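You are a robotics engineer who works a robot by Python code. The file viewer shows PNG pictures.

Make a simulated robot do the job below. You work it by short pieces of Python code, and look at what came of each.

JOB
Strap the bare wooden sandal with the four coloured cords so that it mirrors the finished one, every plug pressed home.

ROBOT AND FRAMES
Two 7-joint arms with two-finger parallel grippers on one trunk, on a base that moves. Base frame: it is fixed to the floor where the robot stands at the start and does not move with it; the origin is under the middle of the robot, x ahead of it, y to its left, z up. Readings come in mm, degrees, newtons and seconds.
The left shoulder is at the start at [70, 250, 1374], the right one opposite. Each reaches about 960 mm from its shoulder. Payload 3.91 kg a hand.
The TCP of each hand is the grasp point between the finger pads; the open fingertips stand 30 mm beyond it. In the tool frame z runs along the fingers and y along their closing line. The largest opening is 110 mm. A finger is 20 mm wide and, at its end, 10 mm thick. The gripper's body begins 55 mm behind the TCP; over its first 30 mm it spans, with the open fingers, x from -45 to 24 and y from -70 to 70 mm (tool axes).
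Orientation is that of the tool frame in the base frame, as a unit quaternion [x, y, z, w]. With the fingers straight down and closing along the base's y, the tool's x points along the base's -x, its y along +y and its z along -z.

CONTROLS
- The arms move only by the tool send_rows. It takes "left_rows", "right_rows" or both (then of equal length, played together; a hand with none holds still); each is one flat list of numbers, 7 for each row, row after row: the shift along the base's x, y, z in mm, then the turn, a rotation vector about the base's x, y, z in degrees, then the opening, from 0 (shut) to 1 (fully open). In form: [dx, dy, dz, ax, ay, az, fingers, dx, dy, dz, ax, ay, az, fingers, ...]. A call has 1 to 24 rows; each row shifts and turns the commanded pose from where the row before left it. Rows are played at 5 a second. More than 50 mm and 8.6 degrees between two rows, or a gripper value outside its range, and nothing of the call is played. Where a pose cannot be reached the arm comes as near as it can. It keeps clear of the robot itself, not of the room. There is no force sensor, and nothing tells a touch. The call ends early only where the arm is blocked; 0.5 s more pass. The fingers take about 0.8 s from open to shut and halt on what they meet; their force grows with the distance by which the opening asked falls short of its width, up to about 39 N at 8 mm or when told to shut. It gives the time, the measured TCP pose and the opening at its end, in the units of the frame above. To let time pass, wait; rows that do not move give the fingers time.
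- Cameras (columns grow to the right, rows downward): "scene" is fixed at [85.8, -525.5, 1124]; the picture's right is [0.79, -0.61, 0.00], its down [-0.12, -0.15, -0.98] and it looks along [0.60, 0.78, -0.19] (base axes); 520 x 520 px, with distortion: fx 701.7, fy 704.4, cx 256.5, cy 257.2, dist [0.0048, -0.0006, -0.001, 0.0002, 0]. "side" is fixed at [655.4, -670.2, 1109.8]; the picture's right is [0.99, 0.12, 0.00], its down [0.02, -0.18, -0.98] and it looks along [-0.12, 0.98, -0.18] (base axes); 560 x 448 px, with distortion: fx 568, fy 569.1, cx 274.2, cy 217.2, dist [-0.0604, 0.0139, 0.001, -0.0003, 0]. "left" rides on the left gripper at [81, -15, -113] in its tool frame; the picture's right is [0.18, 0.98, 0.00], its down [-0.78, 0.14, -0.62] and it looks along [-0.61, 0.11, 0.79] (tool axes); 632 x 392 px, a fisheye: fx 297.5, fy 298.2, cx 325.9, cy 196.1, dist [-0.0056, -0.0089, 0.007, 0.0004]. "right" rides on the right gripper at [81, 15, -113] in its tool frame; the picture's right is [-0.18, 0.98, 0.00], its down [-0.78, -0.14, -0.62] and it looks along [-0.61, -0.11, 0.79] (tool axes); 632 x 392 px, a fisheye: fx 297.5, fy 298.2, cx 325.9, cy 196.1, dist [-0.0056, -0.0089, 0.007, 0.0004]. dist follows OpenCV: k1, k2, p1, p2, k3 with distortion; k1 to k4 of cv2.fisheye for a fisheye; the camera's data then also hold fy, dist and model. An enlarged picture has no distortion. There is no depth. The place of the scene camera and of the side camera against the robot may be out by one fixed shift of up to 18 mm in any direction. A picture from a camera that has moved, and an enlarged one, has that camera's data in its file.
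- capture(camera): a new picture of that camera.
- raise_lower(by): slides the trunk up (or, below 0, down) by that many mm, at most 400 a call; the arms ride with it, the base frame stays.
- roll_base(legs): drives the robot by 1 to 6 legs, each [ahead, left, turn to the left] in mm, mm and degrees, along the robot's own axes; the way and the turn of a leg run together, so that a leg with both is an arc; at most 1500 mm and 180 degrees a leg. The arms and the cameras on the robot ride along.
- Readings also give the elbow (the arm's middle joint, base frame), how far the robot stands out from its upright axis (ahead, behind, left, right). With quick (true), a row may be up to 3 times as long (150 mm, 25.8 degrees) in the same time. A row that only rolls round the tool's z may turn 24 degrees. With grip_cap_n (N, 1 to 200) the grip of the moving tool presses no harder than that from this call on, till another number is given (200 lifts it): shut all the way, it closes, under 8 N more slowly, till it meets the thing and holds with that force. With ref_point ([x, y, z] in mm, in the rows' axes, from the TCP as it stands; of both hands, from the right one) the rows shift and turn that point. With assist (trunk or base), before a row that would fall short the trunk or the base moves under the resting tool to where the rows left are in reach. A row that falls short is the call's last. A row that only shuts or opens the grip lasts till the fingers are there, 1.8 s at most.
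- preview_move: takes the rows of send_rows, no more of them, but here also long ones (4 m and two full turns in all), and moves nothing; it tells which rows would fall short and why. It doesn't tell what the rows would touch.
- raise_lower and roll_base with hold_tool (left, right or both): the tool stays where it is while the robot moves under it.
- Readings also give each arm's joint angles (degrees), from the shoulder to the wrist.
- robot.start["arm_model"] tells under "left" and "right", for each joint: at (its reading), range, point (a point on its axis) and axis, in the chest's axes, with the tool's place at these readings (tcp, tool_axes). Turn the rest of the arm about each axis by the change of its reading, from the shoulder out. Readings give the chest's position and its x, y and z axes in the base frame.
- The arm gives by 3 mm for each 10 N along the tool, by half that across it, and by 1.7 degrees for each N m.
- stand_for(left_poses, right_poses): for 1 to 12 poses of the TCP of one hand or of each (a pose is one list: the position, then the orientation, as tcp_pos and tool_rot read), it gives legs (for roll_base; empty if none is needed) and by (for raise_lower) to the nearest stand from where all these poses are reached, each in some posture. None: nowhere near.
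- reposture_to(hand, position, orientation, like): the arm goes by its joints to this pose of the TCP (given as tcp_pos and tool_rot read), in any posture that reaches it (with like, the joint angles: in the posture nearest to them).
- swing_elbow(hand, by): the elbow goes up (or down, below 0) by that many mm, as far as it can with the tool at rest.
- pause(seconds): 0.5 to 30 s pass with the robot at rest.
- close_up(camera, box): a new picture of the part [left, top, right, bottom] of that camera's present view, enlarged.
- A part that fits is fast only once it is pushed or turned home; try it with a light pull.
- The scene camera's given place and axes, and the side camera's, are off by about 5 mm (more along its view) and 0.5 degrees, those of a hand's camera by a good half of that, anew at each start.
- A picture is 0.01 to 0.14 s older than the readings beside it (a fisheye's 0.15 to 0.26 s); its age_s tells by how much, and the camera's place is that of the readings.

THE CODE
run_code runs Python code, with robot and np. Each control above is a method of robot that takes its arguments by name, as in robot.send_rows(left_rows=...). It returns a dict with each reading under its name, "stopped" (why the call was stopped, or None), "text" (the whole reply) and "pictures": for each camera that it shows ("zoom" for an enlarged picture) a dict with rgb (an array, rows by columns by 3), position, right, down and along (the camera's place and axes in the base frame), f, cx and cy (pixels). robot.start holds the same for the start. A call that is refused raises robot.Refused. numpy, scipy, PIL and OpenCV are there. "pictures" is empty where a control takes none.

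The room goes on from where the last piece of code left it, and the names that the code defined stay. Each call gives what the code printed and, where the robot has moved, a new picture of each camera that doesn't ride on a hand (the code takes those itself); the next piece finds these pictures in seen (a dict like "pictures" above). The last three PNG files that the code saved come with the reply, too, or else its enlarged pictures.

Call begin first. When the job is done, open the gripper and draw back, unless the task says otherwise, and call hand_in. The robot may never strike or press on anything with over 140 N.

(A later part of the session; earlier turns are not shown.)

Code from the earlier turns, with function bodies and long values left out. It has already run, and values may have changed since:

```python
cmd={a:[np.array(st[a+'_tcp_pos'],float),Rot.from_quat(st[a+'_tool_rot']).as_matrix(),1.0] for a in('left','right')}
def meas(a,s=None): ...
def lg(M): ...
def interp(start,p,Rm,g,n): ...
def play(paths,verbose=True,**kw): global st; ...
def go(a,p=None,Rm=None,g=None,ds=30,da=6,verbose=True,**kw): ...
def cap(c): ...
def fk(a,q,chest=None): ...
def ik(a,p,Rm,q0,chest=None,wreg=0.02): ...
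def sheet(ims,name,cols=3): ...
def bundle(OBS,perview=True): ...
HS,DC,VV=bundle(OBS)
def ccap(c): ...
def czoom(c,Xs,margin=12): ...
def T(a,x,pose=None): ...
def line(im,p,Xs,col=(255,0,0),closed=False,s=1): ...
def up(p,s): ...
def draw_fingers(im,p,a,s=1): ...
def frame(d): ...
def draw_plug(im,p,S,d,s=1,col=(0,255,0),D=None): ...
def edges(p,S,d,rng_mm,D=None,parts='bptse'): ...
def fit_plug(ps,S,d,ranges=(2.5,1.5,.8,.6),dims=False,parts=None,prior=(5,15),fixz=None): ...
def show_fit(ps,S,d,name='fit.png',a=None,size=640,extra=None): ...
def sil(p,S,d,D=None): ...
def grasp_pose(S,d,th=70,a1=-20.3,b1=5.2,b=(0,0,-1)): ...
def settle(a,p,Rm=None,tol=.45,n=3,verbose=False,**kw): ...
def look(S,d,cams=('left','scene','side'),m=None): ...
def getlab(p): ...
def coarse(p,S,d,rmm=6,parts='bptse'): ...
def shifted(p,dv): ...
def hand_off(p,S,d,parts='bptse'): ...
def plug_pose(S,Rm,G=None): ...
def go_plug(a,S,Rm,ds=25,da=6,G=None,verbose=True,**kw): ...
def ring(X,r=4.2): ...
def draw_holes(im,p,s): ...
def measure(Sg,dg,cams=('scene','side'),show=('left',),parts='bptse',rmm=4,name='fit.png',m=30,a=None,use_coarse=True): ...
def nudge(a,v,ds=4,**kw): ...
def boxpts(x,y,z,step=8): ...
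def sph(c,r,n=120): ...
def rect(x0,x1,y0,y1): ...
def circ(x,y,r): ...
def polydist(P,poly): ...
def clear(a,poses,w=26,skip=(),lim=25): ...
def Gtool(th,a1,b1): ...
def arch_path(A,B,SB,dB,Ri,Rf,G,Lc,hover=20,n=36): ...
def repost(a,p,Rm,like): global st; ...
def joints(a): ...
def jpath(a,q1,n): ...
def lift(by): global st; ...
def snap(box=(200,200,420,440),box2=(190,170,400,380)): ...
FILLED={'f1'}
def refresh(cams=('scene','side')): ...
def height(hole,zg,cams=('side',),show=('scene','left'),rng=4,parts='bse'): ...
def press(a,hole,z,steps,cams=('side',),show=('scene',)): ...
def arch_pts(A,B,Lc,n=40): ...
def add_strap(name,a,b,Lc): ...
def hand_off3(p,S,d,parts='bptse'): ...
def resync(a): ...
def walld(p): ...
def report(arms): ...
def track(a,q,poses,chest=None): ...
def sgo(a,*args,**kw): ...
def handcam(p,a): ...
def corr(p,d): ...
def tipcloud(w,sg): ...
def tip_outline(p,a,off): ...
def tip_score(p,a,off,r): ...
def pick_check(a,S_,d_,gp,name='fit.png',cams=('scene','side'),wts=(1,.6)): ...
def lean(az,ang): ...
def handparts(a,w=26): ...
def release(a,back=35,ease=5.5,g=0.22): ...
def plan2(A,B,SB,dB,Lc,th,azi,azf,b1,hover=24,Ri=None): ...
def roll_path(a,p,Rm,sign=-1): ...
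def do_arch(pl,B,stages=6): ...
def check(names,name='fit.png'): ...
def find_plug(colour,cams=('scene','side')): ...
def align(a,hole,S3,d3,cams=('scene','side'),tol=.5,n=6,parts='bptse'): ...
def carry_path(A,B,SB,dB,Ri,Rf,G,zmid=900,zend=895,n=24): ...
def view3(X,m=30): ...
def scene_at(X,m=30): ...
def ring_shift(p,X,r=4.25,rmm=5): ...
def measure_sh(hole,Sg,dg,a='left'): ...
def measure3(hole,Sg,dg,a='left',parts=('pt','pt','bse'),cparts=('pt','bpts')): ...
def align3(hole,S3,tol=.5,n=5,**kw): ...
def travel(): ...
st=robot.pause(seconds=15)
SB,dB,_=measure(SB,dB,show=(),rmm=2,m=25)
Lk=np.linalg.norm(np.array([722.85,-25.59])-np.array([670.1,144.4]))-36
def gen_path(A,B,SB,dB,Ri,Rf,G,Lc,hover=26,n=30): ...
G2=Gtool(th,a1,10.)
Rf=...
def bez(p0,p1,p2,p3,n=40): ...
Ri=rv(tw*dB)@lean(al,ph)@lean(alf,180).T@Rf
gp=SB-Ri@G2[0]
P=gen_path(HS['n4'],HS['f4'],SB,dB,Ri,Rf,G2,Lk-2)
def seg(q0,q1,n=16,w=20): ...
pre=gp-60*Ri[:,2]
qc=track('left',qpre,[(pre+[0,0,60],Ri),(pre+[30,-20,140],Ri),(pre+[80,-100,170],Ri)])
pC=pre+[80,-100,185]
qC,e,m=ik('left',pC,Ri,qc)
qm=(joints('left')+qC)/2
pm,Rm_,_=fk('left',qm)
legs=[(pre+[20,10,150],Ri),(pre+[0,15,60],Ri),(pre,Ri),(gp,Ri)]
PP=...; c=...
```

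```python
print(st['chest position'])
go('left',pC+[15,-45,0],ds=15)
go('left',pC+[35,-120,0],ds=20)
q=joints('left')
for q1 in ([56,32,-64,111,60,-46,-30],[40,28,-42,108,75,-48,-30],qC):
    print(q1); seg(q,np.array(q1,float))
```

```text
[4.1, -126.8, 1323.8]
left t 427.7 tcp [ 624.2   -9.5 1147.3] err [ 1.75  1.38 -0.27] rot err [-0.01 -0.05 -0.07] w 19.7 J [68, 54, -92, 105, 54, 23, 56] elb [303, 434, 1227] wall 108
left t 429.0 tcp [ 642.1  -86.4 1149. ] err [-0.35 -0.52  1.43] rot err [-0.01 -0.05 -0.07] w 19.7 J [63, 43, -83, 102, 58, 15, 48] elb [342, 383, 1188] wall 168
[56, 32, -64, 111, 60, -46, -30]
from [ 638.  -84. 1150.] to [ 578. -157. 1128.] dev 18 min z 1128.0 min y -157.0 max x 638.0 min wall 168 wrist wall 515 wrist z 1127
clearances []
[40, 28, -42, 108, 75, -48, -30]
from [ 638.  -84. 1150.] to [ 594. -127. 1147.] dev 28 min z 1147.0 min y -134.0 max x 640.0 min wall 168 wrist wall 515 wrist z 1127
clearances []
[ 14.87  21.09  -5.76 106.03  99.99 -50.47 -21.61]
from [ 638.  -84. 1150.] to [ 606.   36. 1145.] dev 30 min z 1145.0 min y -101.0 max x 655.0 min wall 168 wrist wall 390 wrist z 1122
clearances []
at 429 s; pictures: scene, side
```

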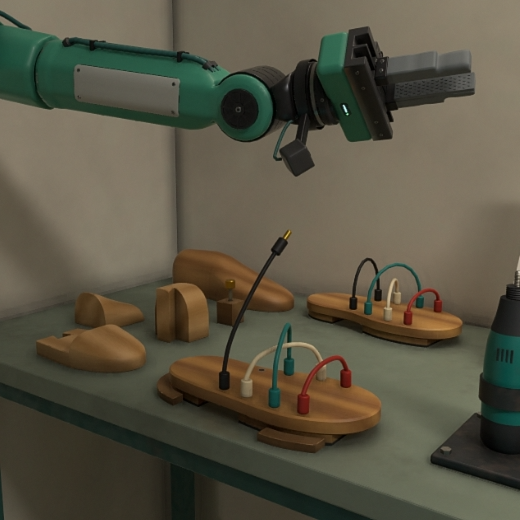

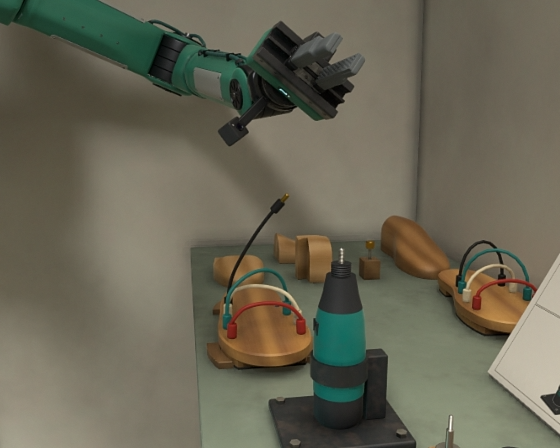

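```python
q=joints('left'); q1=q.copy(); q1[5]-=30
Q=fk('left',q1)[1]@fk('left',q)[1].T
go('left',Rm=Q@cmd['left'][1],da=4)
print(cmd['left'][1][:,2])
```

```text
left t 431.1 tcp [ 642.   -87.4 1147.3] err [-0.45 -1.52 -0.27] rot err [-0.06  0.29  0.28] w 19.7 J [64, 42, -72, 108, 60, -29, 51] elb [349, 376, 1193] wall 177
[ 0.52 -0.76 -0.39]
at 431 s; pictures: scene, side
```

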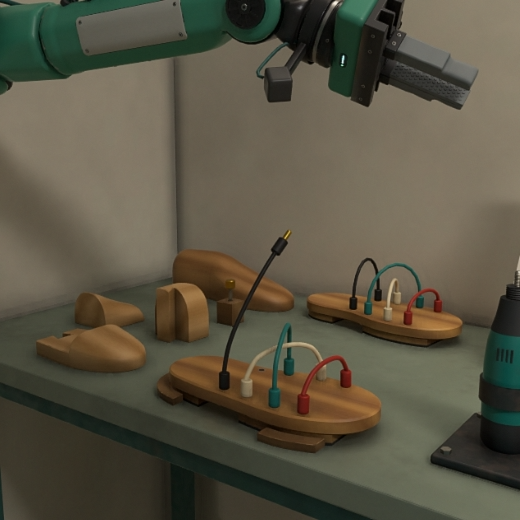

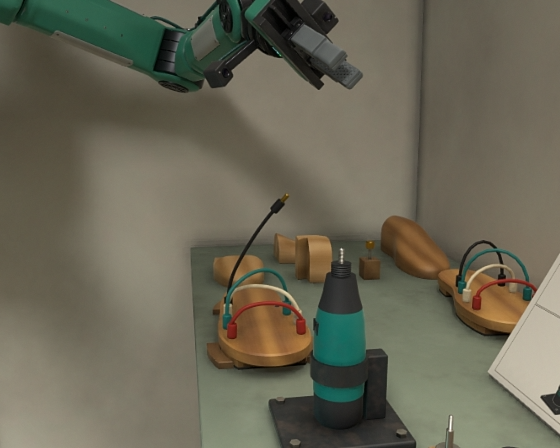

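```python
st=robot.swing_elbow(hand='left',by=-190); print(st['stopped']); report(['left'])
```

```text
None
left t 432.8 tcp [ 642.   -86.9 1146.2] err [-0.45 -1.02 -1.37] rot err [-0.3   0.11 -0.16] w 19.7 J [32, 16, -23, 108, 54, -64, 20] elb [288, 223, 1005] wall 308
at 433 s; pictures: scene, side
```

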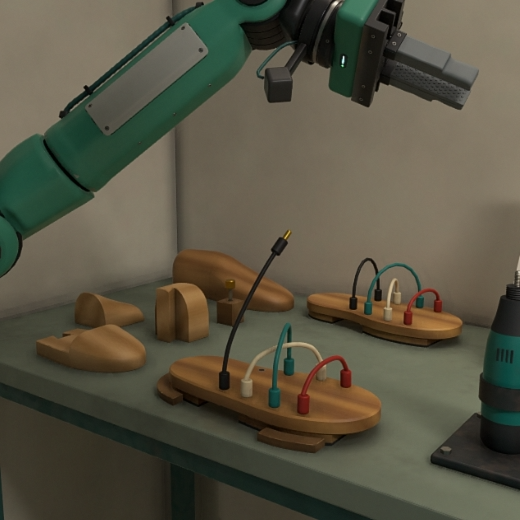

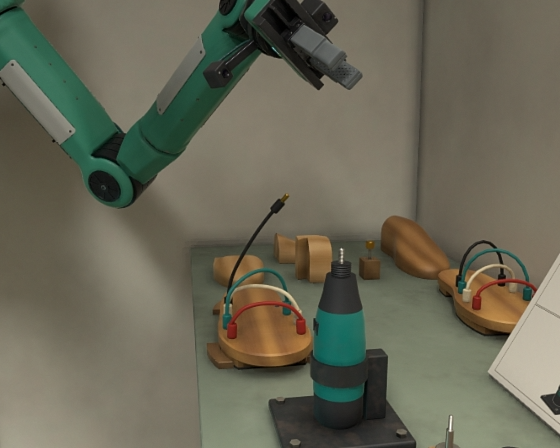

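```python
sgo('left',pC,Ri,ds=20,da=5)
sgo('left',pre+[45,-30,170],Ri,g=0.27,ds=20)
sgo('left',pre+[20,10,140],Ri,ds=20)
```

```text
left t 434.6 tcp [ 607.    34.6 1147.1] err [-0.45  0.48 -0.47] rot err [-0.21 -0.17  0.04] w 19.7 J [14, 18, -3, 107, 97, -53, -20] elb [183, 248, 960] wall 256
left t 435.9 tcp [ 572.6   99.9 1131.1] err [ 0.15 -4.22 -1.47] rot err [-0.2  -0.05  0.13] w 29.7 J [8, 22, 5, 109, 105, -58, -25] elb [135, 276, 960] wall 215
left t 437.0 tcp [ 545.   143.5 1103.2] err [-2.45 -0.62  0.63] rot err [-0.15 -0.11  0.05] w 29.7 J [2, 23, 11, 108, 111, -63, -31] elb [103, 282, 958] wall 201
at 437 s; pictures: scene, side
```

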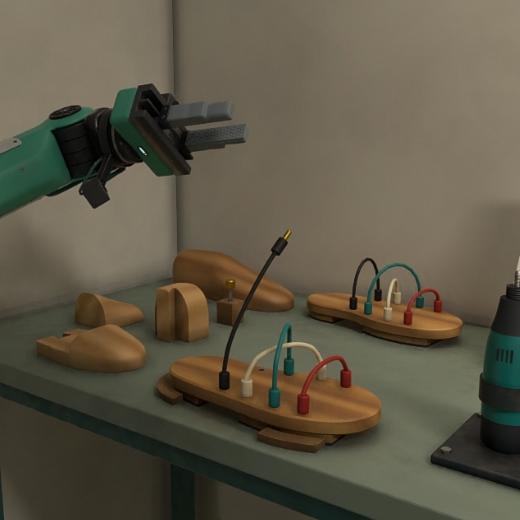

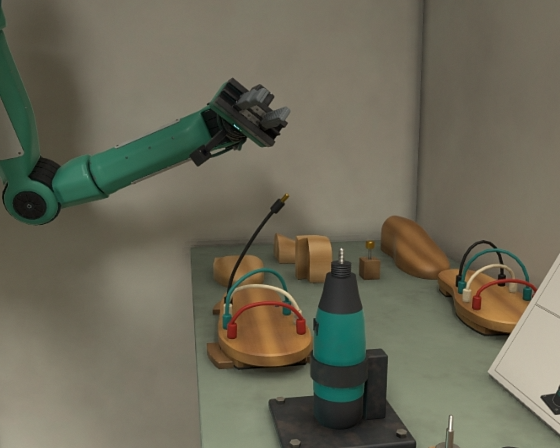

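```python
sgo('left',pre+[0,10,70],Ri,ds=18)
sgo('left',gp-50*Ri[:,2]+[0,0,6],Ri,ds=14)
S_,d_,im2=measure(SB,dB,name=None); print(S_,d_)
sheet(snap((60,170,330,440),(120,150,380,380))+im2,'a.png',3)
```

```text
left t 438.4 tcp [ 525.4  142.2 1033. ] err [-2.05 -1.92  0.43] rot err [-0.21 -0.17  0.04] w 29.7 J [-3, 20, 11, 102, 113, -66, -41] elb [71, 259, 946] wall 215
left t 439.9 tcp [531.4 124.4 969.7] err [-0.86 -1.03 -0.05] rot err [-0.27 -0.1   0.11] w 29.7 J [-3, 16, 9, 94, 112, -68, -50] elb [74, 234, 940] wall 239
fit S [577.08  60.17 982.84] d [ 0.66 -0.05  0.75] n [49, 49] inl 96 med 0.02 
[577.08  60.17 982.84] [ 0.66 -0.05  0.75]
at 440 s; pictures: scene, side, a.png
```

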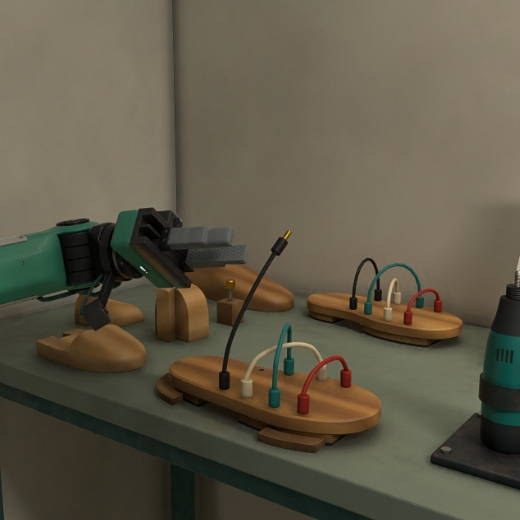

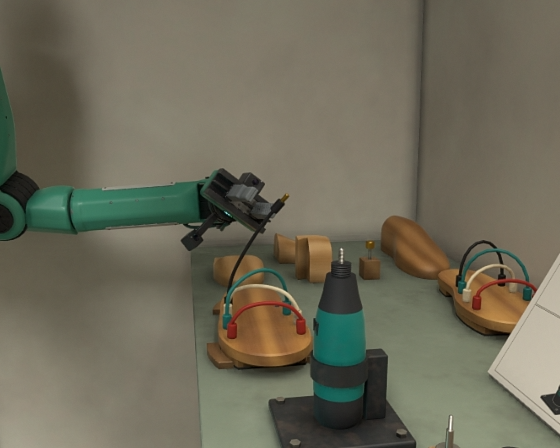

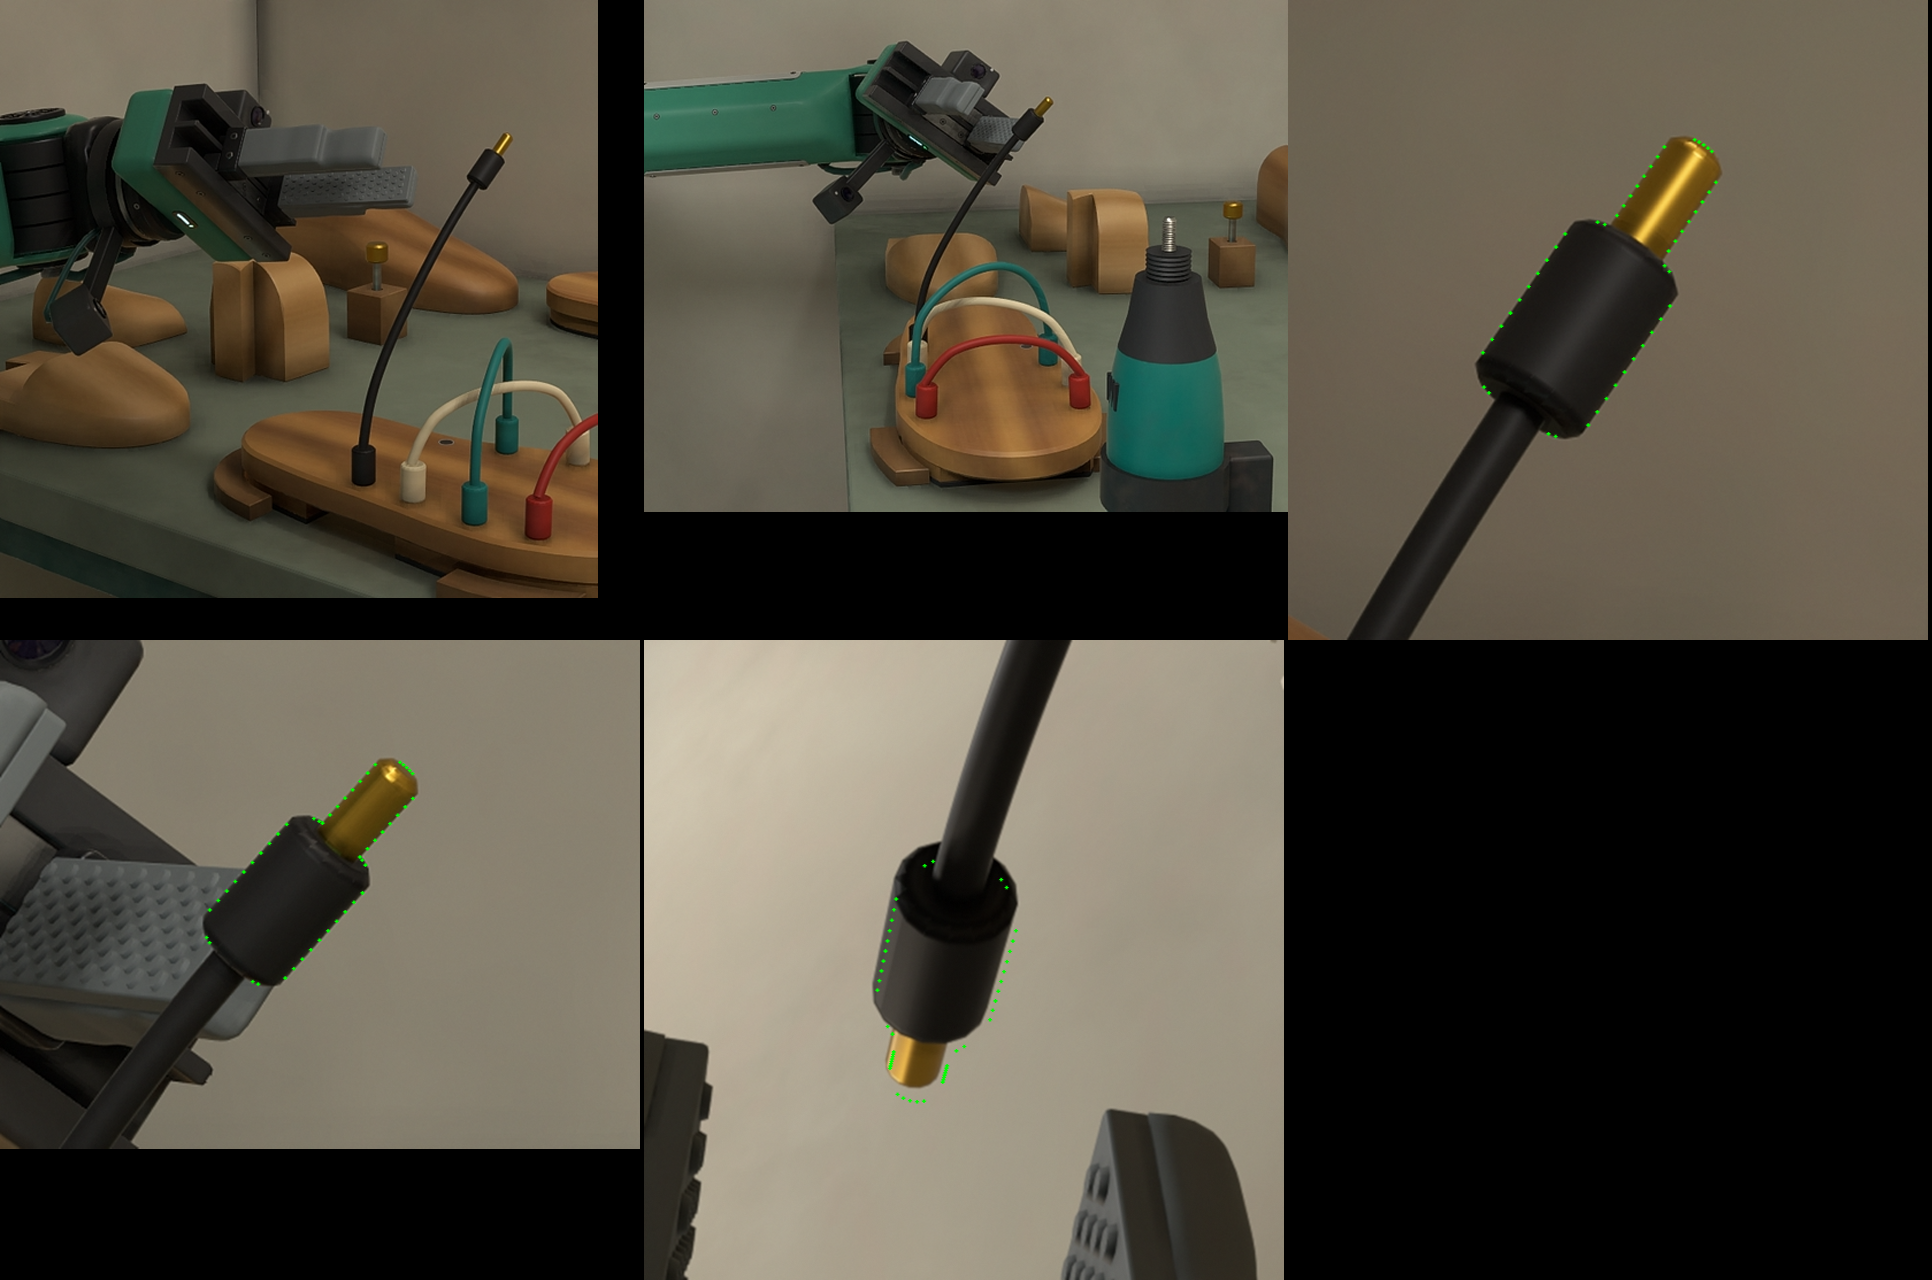

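```python
SB,dB=S_,d_
gp=SB-Ri@G2[0]
sgo('left',gp-25*Ri[:,2],Ri,ds=8)
sgo('left',gp,Ri,ds=6)
e,ims=pick_check('left',SB,dB,gp,name='a.png',wts=(1,1))
print(G2)
```

```text
left t 441.9 tcp [545.3 104.  965.1] err [ 1.03  0.2  -1.65] rot err [-0.26  0.02  0.2 ] w 29.7 J [-1, 14, 7, 93, 110, -67, -50] elb [86, 226, 936] wall 251
left t 443.4 tcp [557.7  82.6 971.2] err [1.39 0.51 1.49] rot err [-0.13 -0.06  0.18] w 29.7 J [1, 13, 5, 93, 108, -65, -50] elb [93, 214, 936] wall 264
fit S [576.72  60.2  983.13] d [ 0.66 -0.06  0.74] n [47] inl 45 med 0.03 
reading off [-0.32  1.69 -0.85] grid [-1.5  -1.   -0.25] size says 0.1 | true - wanted [1.07 2.2  0.64]
(array([-12.2 ,   0.  ,  30.59]), array([-0.89,  0.  ,  0.45]))
at 443 s; pictures: scene, side, a.png
```

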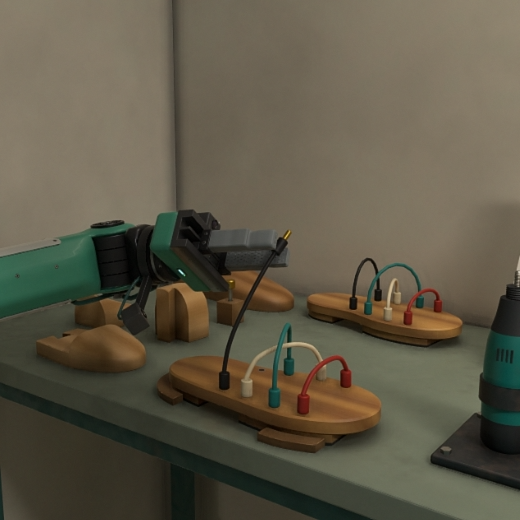

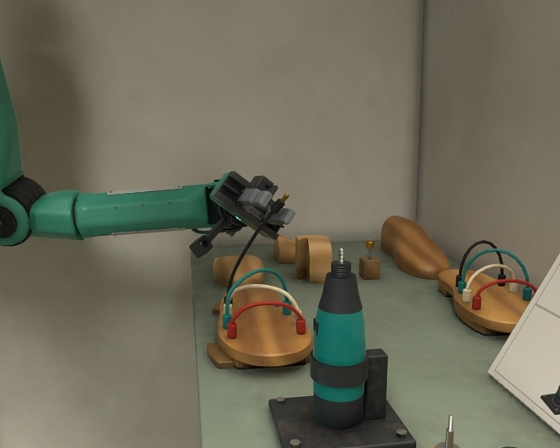

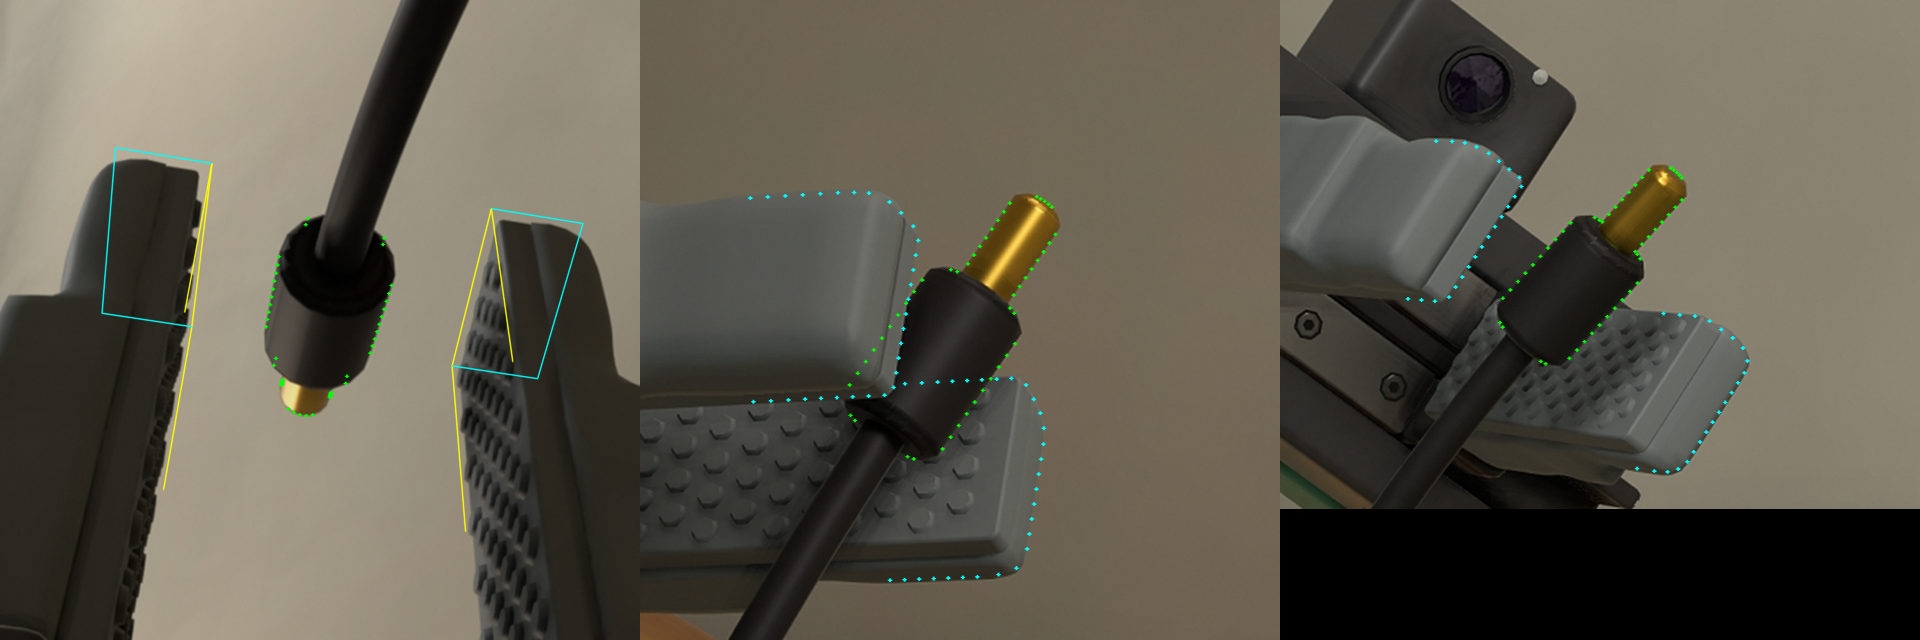

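```python
nudge('left',-e,ds=2)
e,ims=pick_check('left',SB,dB,gp,name='a.png',wts=(1,1))
if np.linalg.norm(e)>1.2:
    nudge('left',-e*.8,ds=2); e,ims=pick_check('left',SB,dB,gp,name='a.png',wts=(1,1))
print('in tool',e@Ri)
```

```text
left t 444.3 tcp [555.9  80.9 969. ] err [ 0.66  1.02 -0.06] rot err [-0.14 -0.14  0.25] w 29.7 J [0, 13, 5, 94, 108, -65, -50] elb [92, 212, 934] wall 265
fit S [577.07  60.4  982.64] d [ 0.66 -0.07  0.74] n [48] inl 47 med 0.03 
reading off [-0.58  1.09  0.95] grid [-0.5  -0.75 -1.25] size says 0.2 | true - wanted [-0.99 -0.1   0.24]
in tool [ 0.34 -0.89 -0.36]
at 444 s; pictures: scene, side, a.png
```

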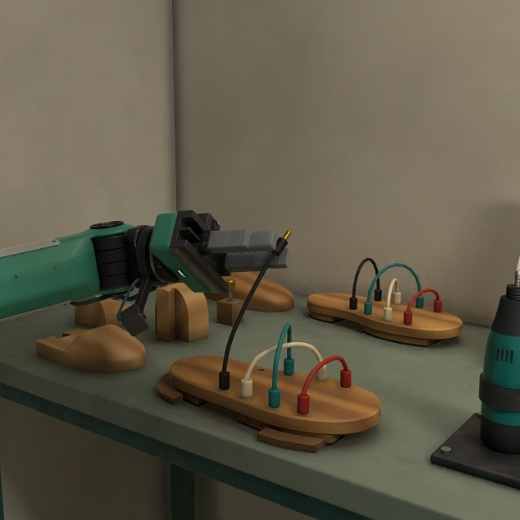

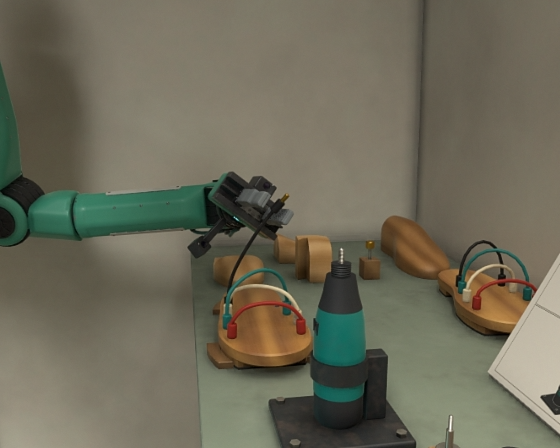

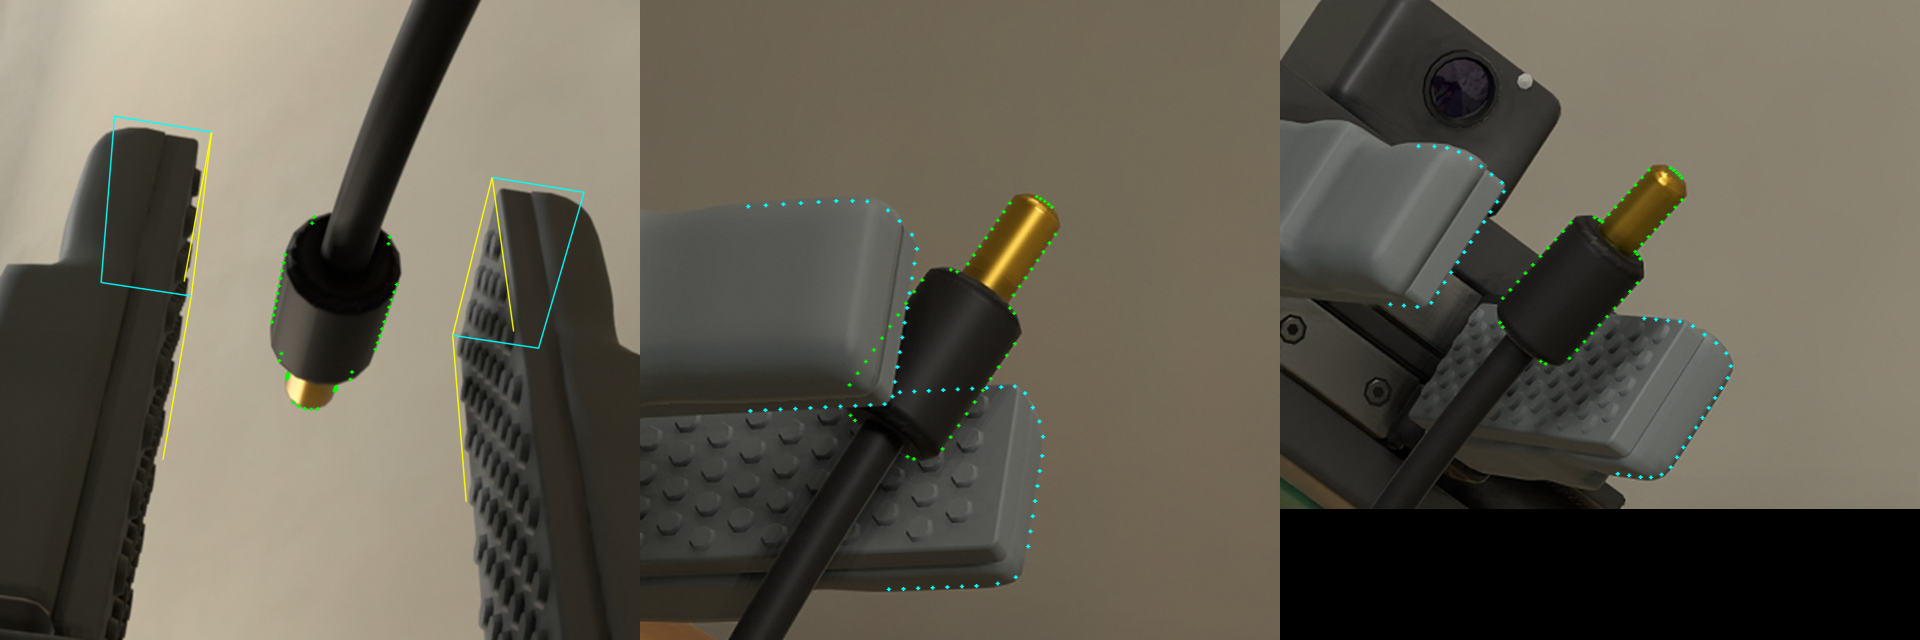

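```python
go('left',g=0.16); go('left',g=0.0)
S_,d_,ims=measure(SB,dB,name='a.png',parts='pts')
p,Rm=meas('left'); print('in tool',(S_-p)@Rm,d_@Rm,'wanted',G2)
```

```text
left t 444.8 tcp [556.1  81.3 969.1] err [0.86 1.42 0.04] rot err [-0.18  0.    0.26] w 17.5 J [0, 13, 5, 94, 108, -65, -50] elb [93, 215, 938] wall 263
left t 445.4 tcp [555.7  80.9 969.3] err [0.46 1.02 0.24] rot err [-0.18  0.    0.26] w 9.9 J [0, 13, 5, 94, 108, -65, -50] elb [93, 215, 938] wall 263
fit S [575.96  59.59 983.43] d [ 0.66 -0.06  0.75] n [25, 25] inl 49 med 0.03 
in tool [-12.79  -0.86  30.  ] [-0.89 -0.    0.46] wanted (array([-12.2 ,   0.  ,  30.59]), array([-0.89,  0.  ,  0.45]))
at 445 s; pictures: scene, side, a.png
```

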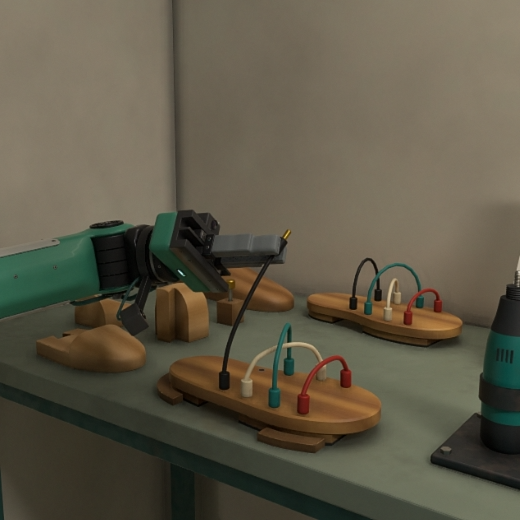

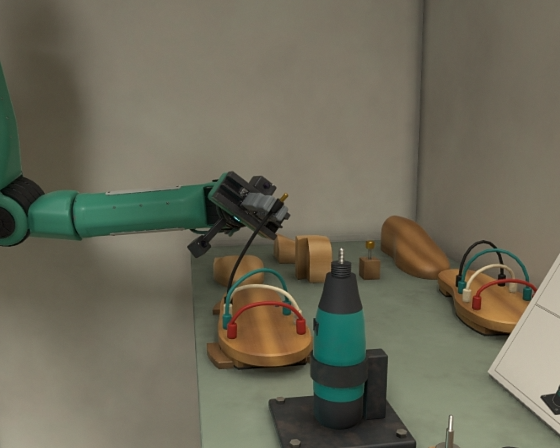

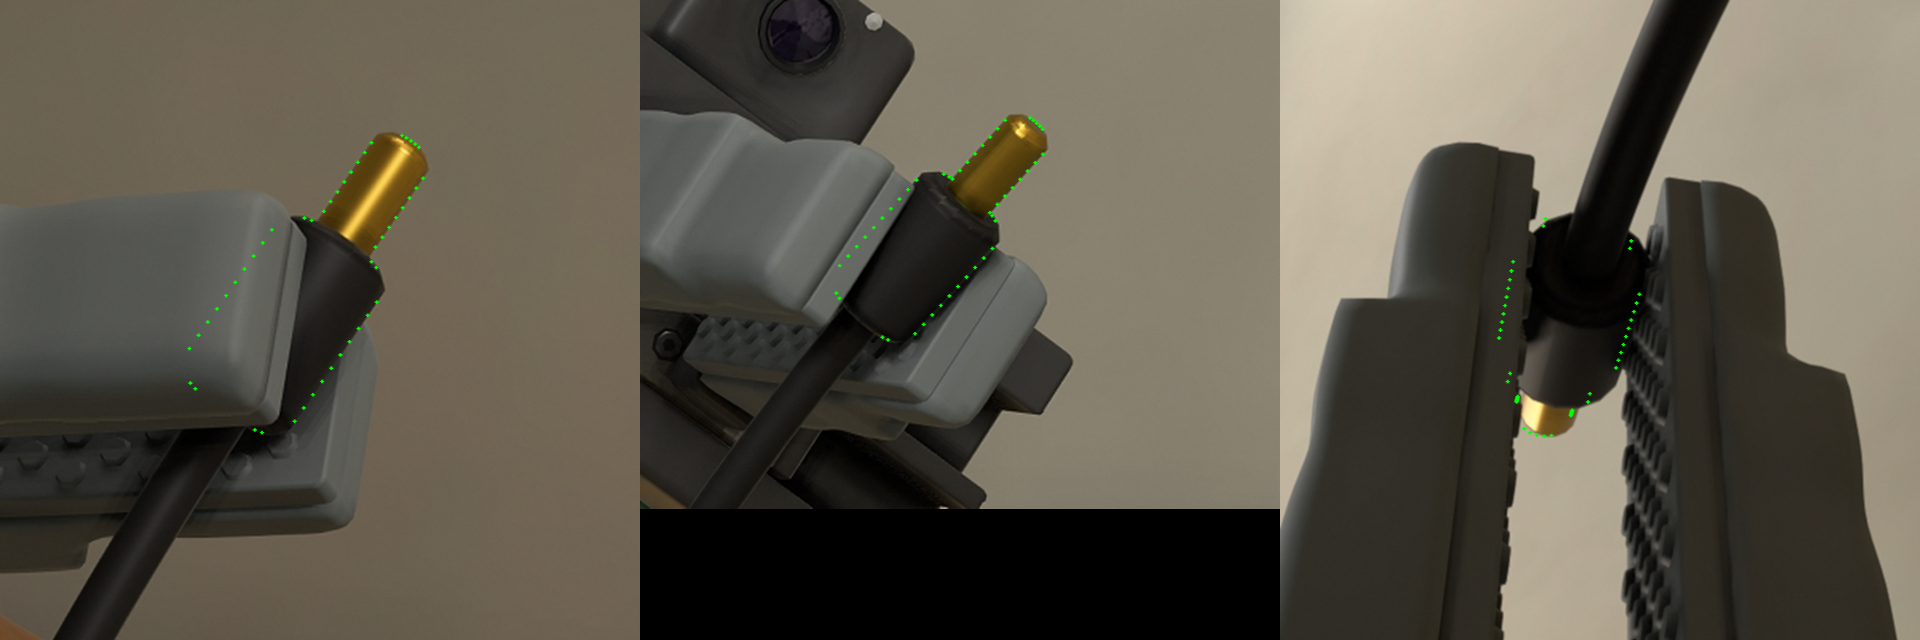

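```python
P=gen_path(HS['n4'],HS['f4'],SB,dB,Ri,Rf,G2,Lk-2)
off=cmd['left'][0]-P[0][0]; print(off, np.linalg.norm(lg(P[0][1]@cmd['left'][1].T)))
n=len(P)-1
P2=[(p+off*(1-i/n),Rm,0.) for i,(p,Rm,g) in enumerate(P)]
for i in (1,7,13):
    play({'left':P2[i:i+6]})
    assert walld(st['left_elbow'])>115
sheet(snap((120,170,380,440),(150,150,390,380)),'a.png',2)
```

```text
twist 10.0 o0 [16.7  -1.56 -3.62]
[-1.06 -2.19 -0.65] 3.780388239420542e-15
left t 447.1 tcp [575.4  82.4 956.5] err [ 1.11 -0.87 -0.76] rot err [ 0.05 -0.28  0.02] w 9.9 J [2, 20, -1, 97, 96, -57, -14] elb [106, 253, 951] wall 230
left t 448.7 tcp [586.9  88.2 939.7] err [ 0.83 -1.41  0.36] rot err [-0.13 -0.   -0.33] w 9.9 J [6, 25, -6, 96, 88, -58, 21] elb [131, 292, 964] wall 199
left t 450.3 tcp [589.2  97.4 917.6] err [ 0.65  0.21 -0.17] rot err [ 0.03  0.07 -0.1 ] w 9.9 J [10, 28, -10, 92, 85, -65, 50] elb [155, 308, 981] wall 190
at 450 s; pictures: scene, side, a.png
```

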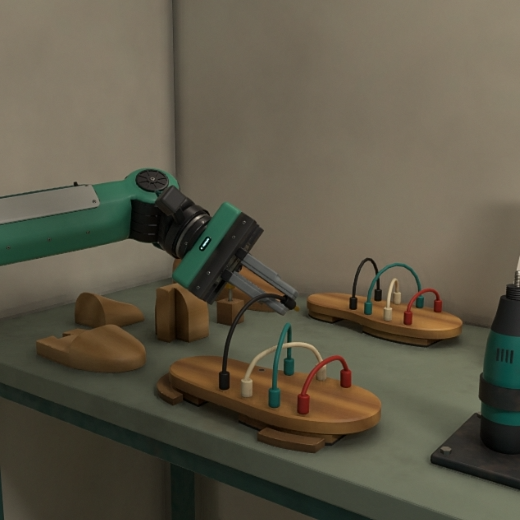

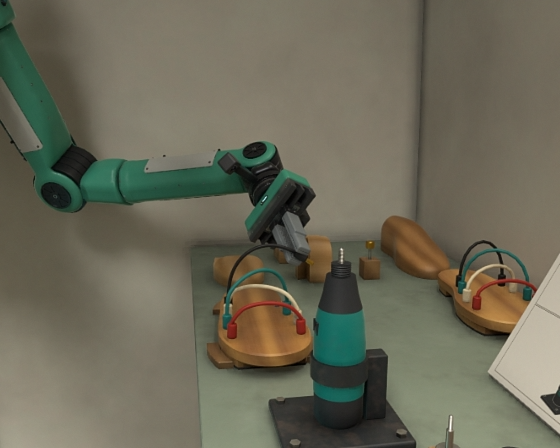

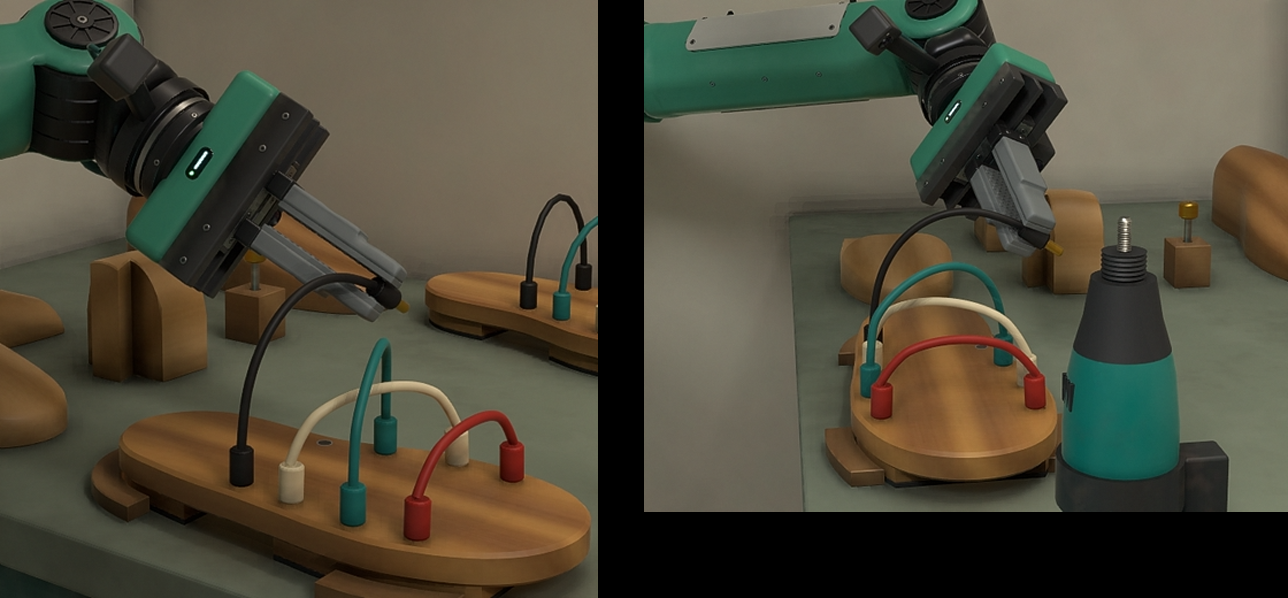

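```python
for i in (19,25):
    play({'left':P2[i:i+6]})
    assert walld(st['left_elbow'])>115
p,Rm=meas('left')
S3,d3,ims=measure(p+Rm@G2[0],Rm@G2[1],name=None,parts='bpts')
print('rel',S3-HS['f4'],'in tool',(S3-p)@Rm,d3@Rm, FILLED)
sheet(snap((120,170,380,440),(150,150,390,380))+ims,'a.png',3)
```

```text
left t 452.0 tcp [581.1 104.6 894.2] err [-0.07  0.74 -1.85] rot err [0.18 0.   0.17] w 9.9 J [13, 29, -12, 86, 88, -72, 74] elb [169, 311, 985] wall 191
left t 453.6 tcp [564.9 109.  879.2] err [-0.19  1.32  1.51] rot err [-0.08 -0.08 -0.01] w 9.9 J [15, 28, -13, 80, 93, -79, 95] elb [176, 310, 988] wall 193
fit S [567.19  88.02 854.  ] d [ 0.01  0.01 -1.  ] n [29, 33] inl 56 med 0.03 
rel [ 0.21  1.98 27.06] in tool [-12.92  -0.43  30.22] [-0.9  -0.01  0.44] {'n4', 'f1', 'f3', 'n1', 'n3', 'n2', 'f2'}
at 454 s; pictures: scene, side, a.png
```

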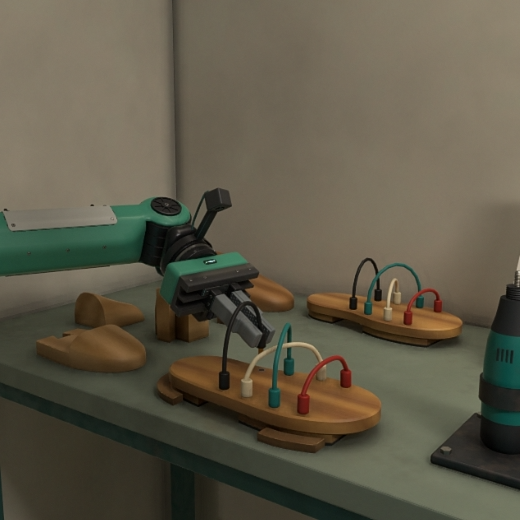

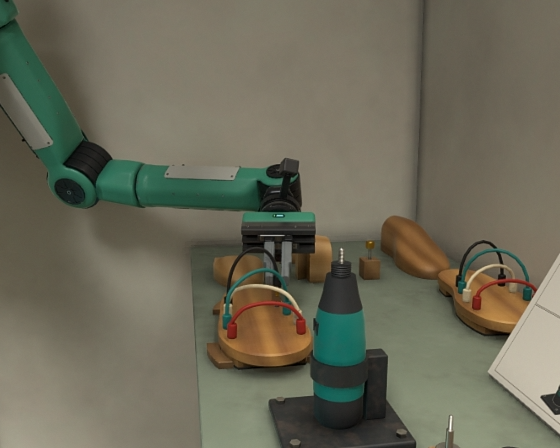

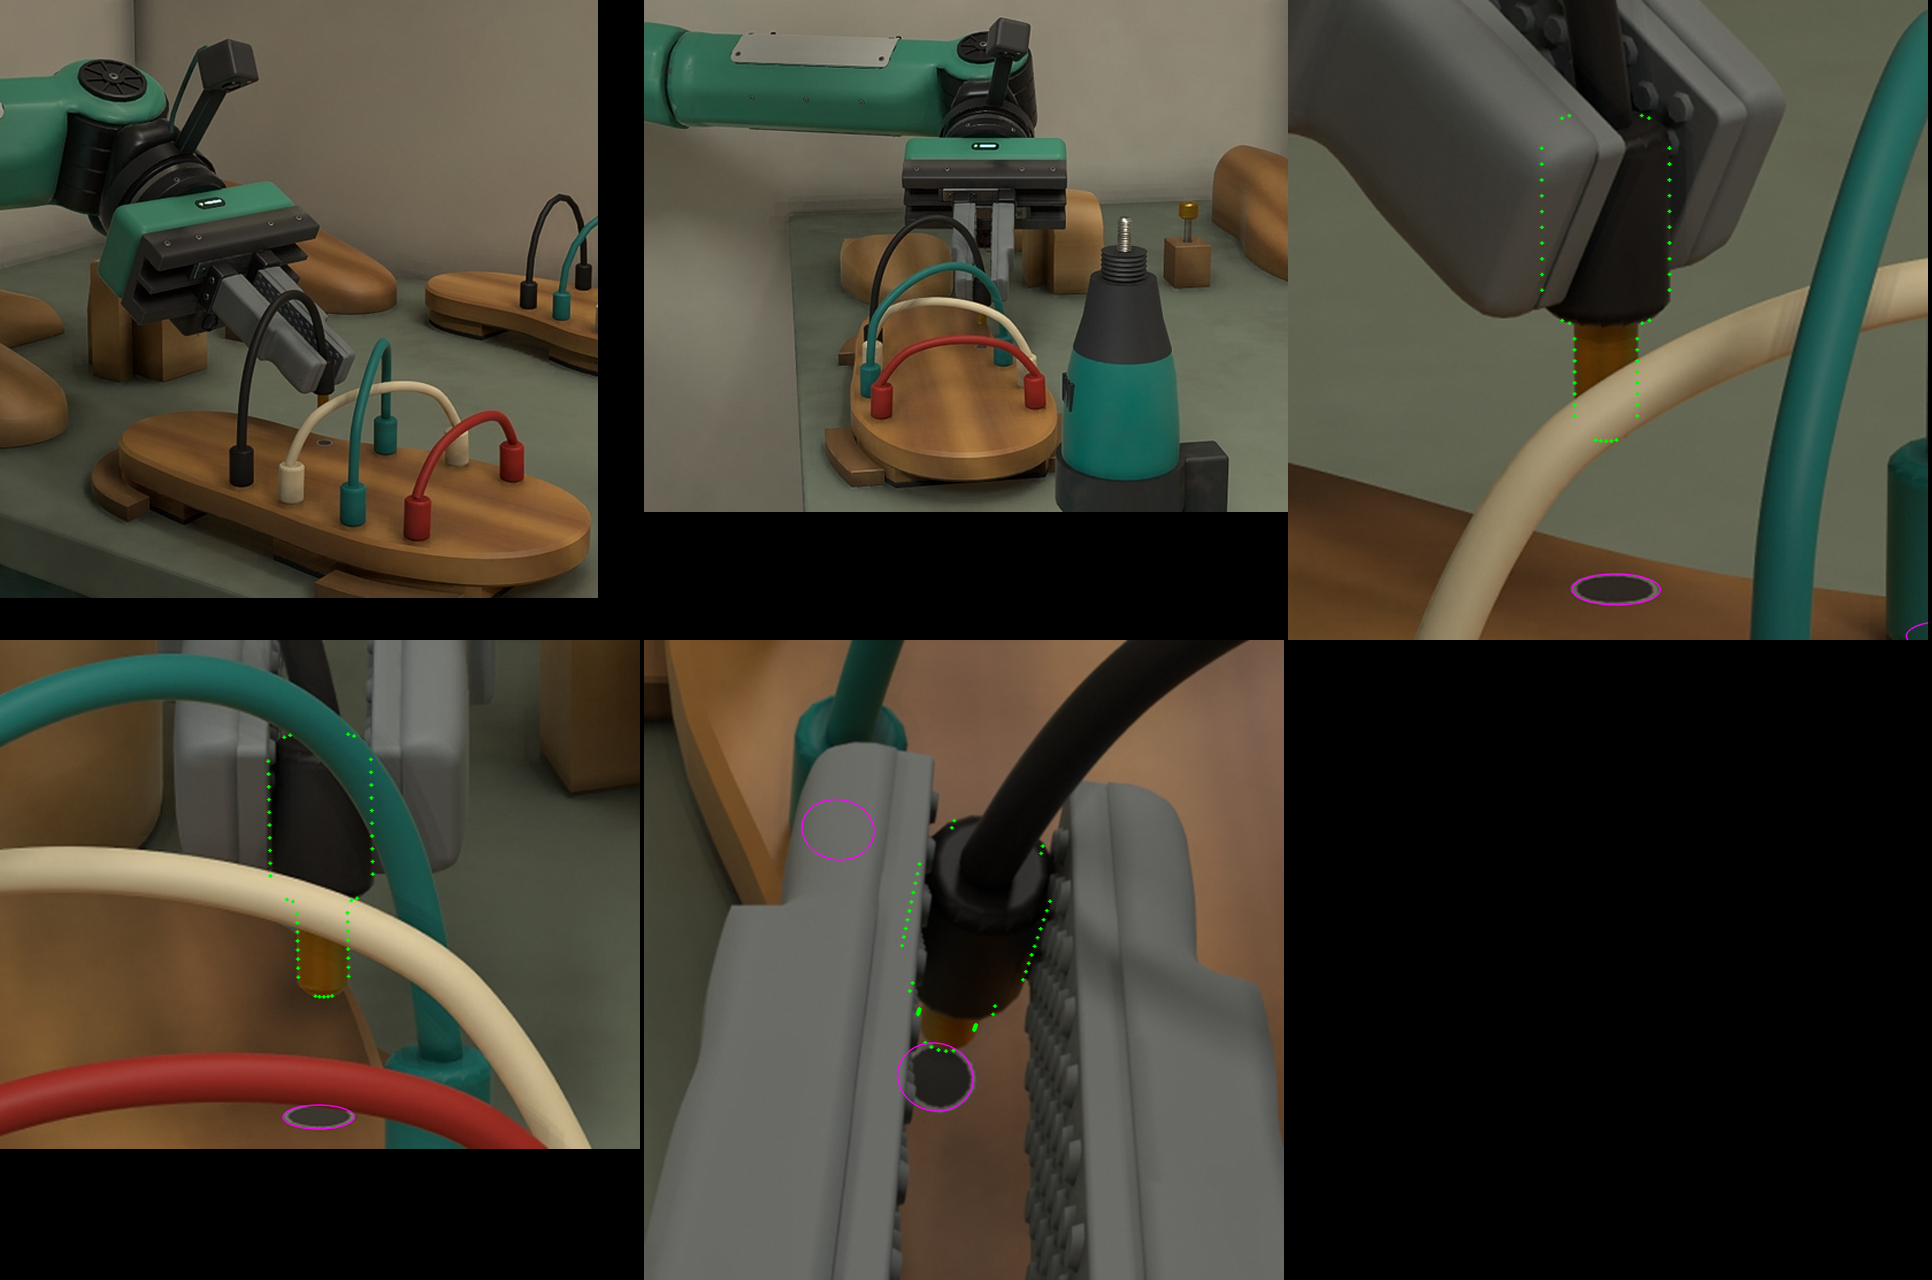

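```python
S3,d3,ims=align('left','f4',S3,d3,parts='bpts')
print(S3-HS['f4'],d3)
sheet(ims+snap((120,170,380,440),(150,150,390,380)),'a.png',3)
```

```text
fit S [567.31  85.46 840.59] d [ 0.04  0.04 -1.  ] n [30, 32] inl 56 med 0.04 
  tip rel [ 0.81 -0.06  1.67]
fit S [566.3   86.36 840.39] d [ 0.    0.01 -1.  ] n [31, 31] inl 55 med 0.03 
  tip rel [-0.67  0.49  1.46]
fit S [566.72  85.82 840.2 ] d [ 0.    0.02 -1.  ] n [31, 29] inl 56 med 0.05 
  tip rel [-0.23 -0.04  1.27]
[-0.27 -0.23 13.27] [ 0.    0.02 -1.  ]
at 456 s; pictures: scene, side, a.png
```

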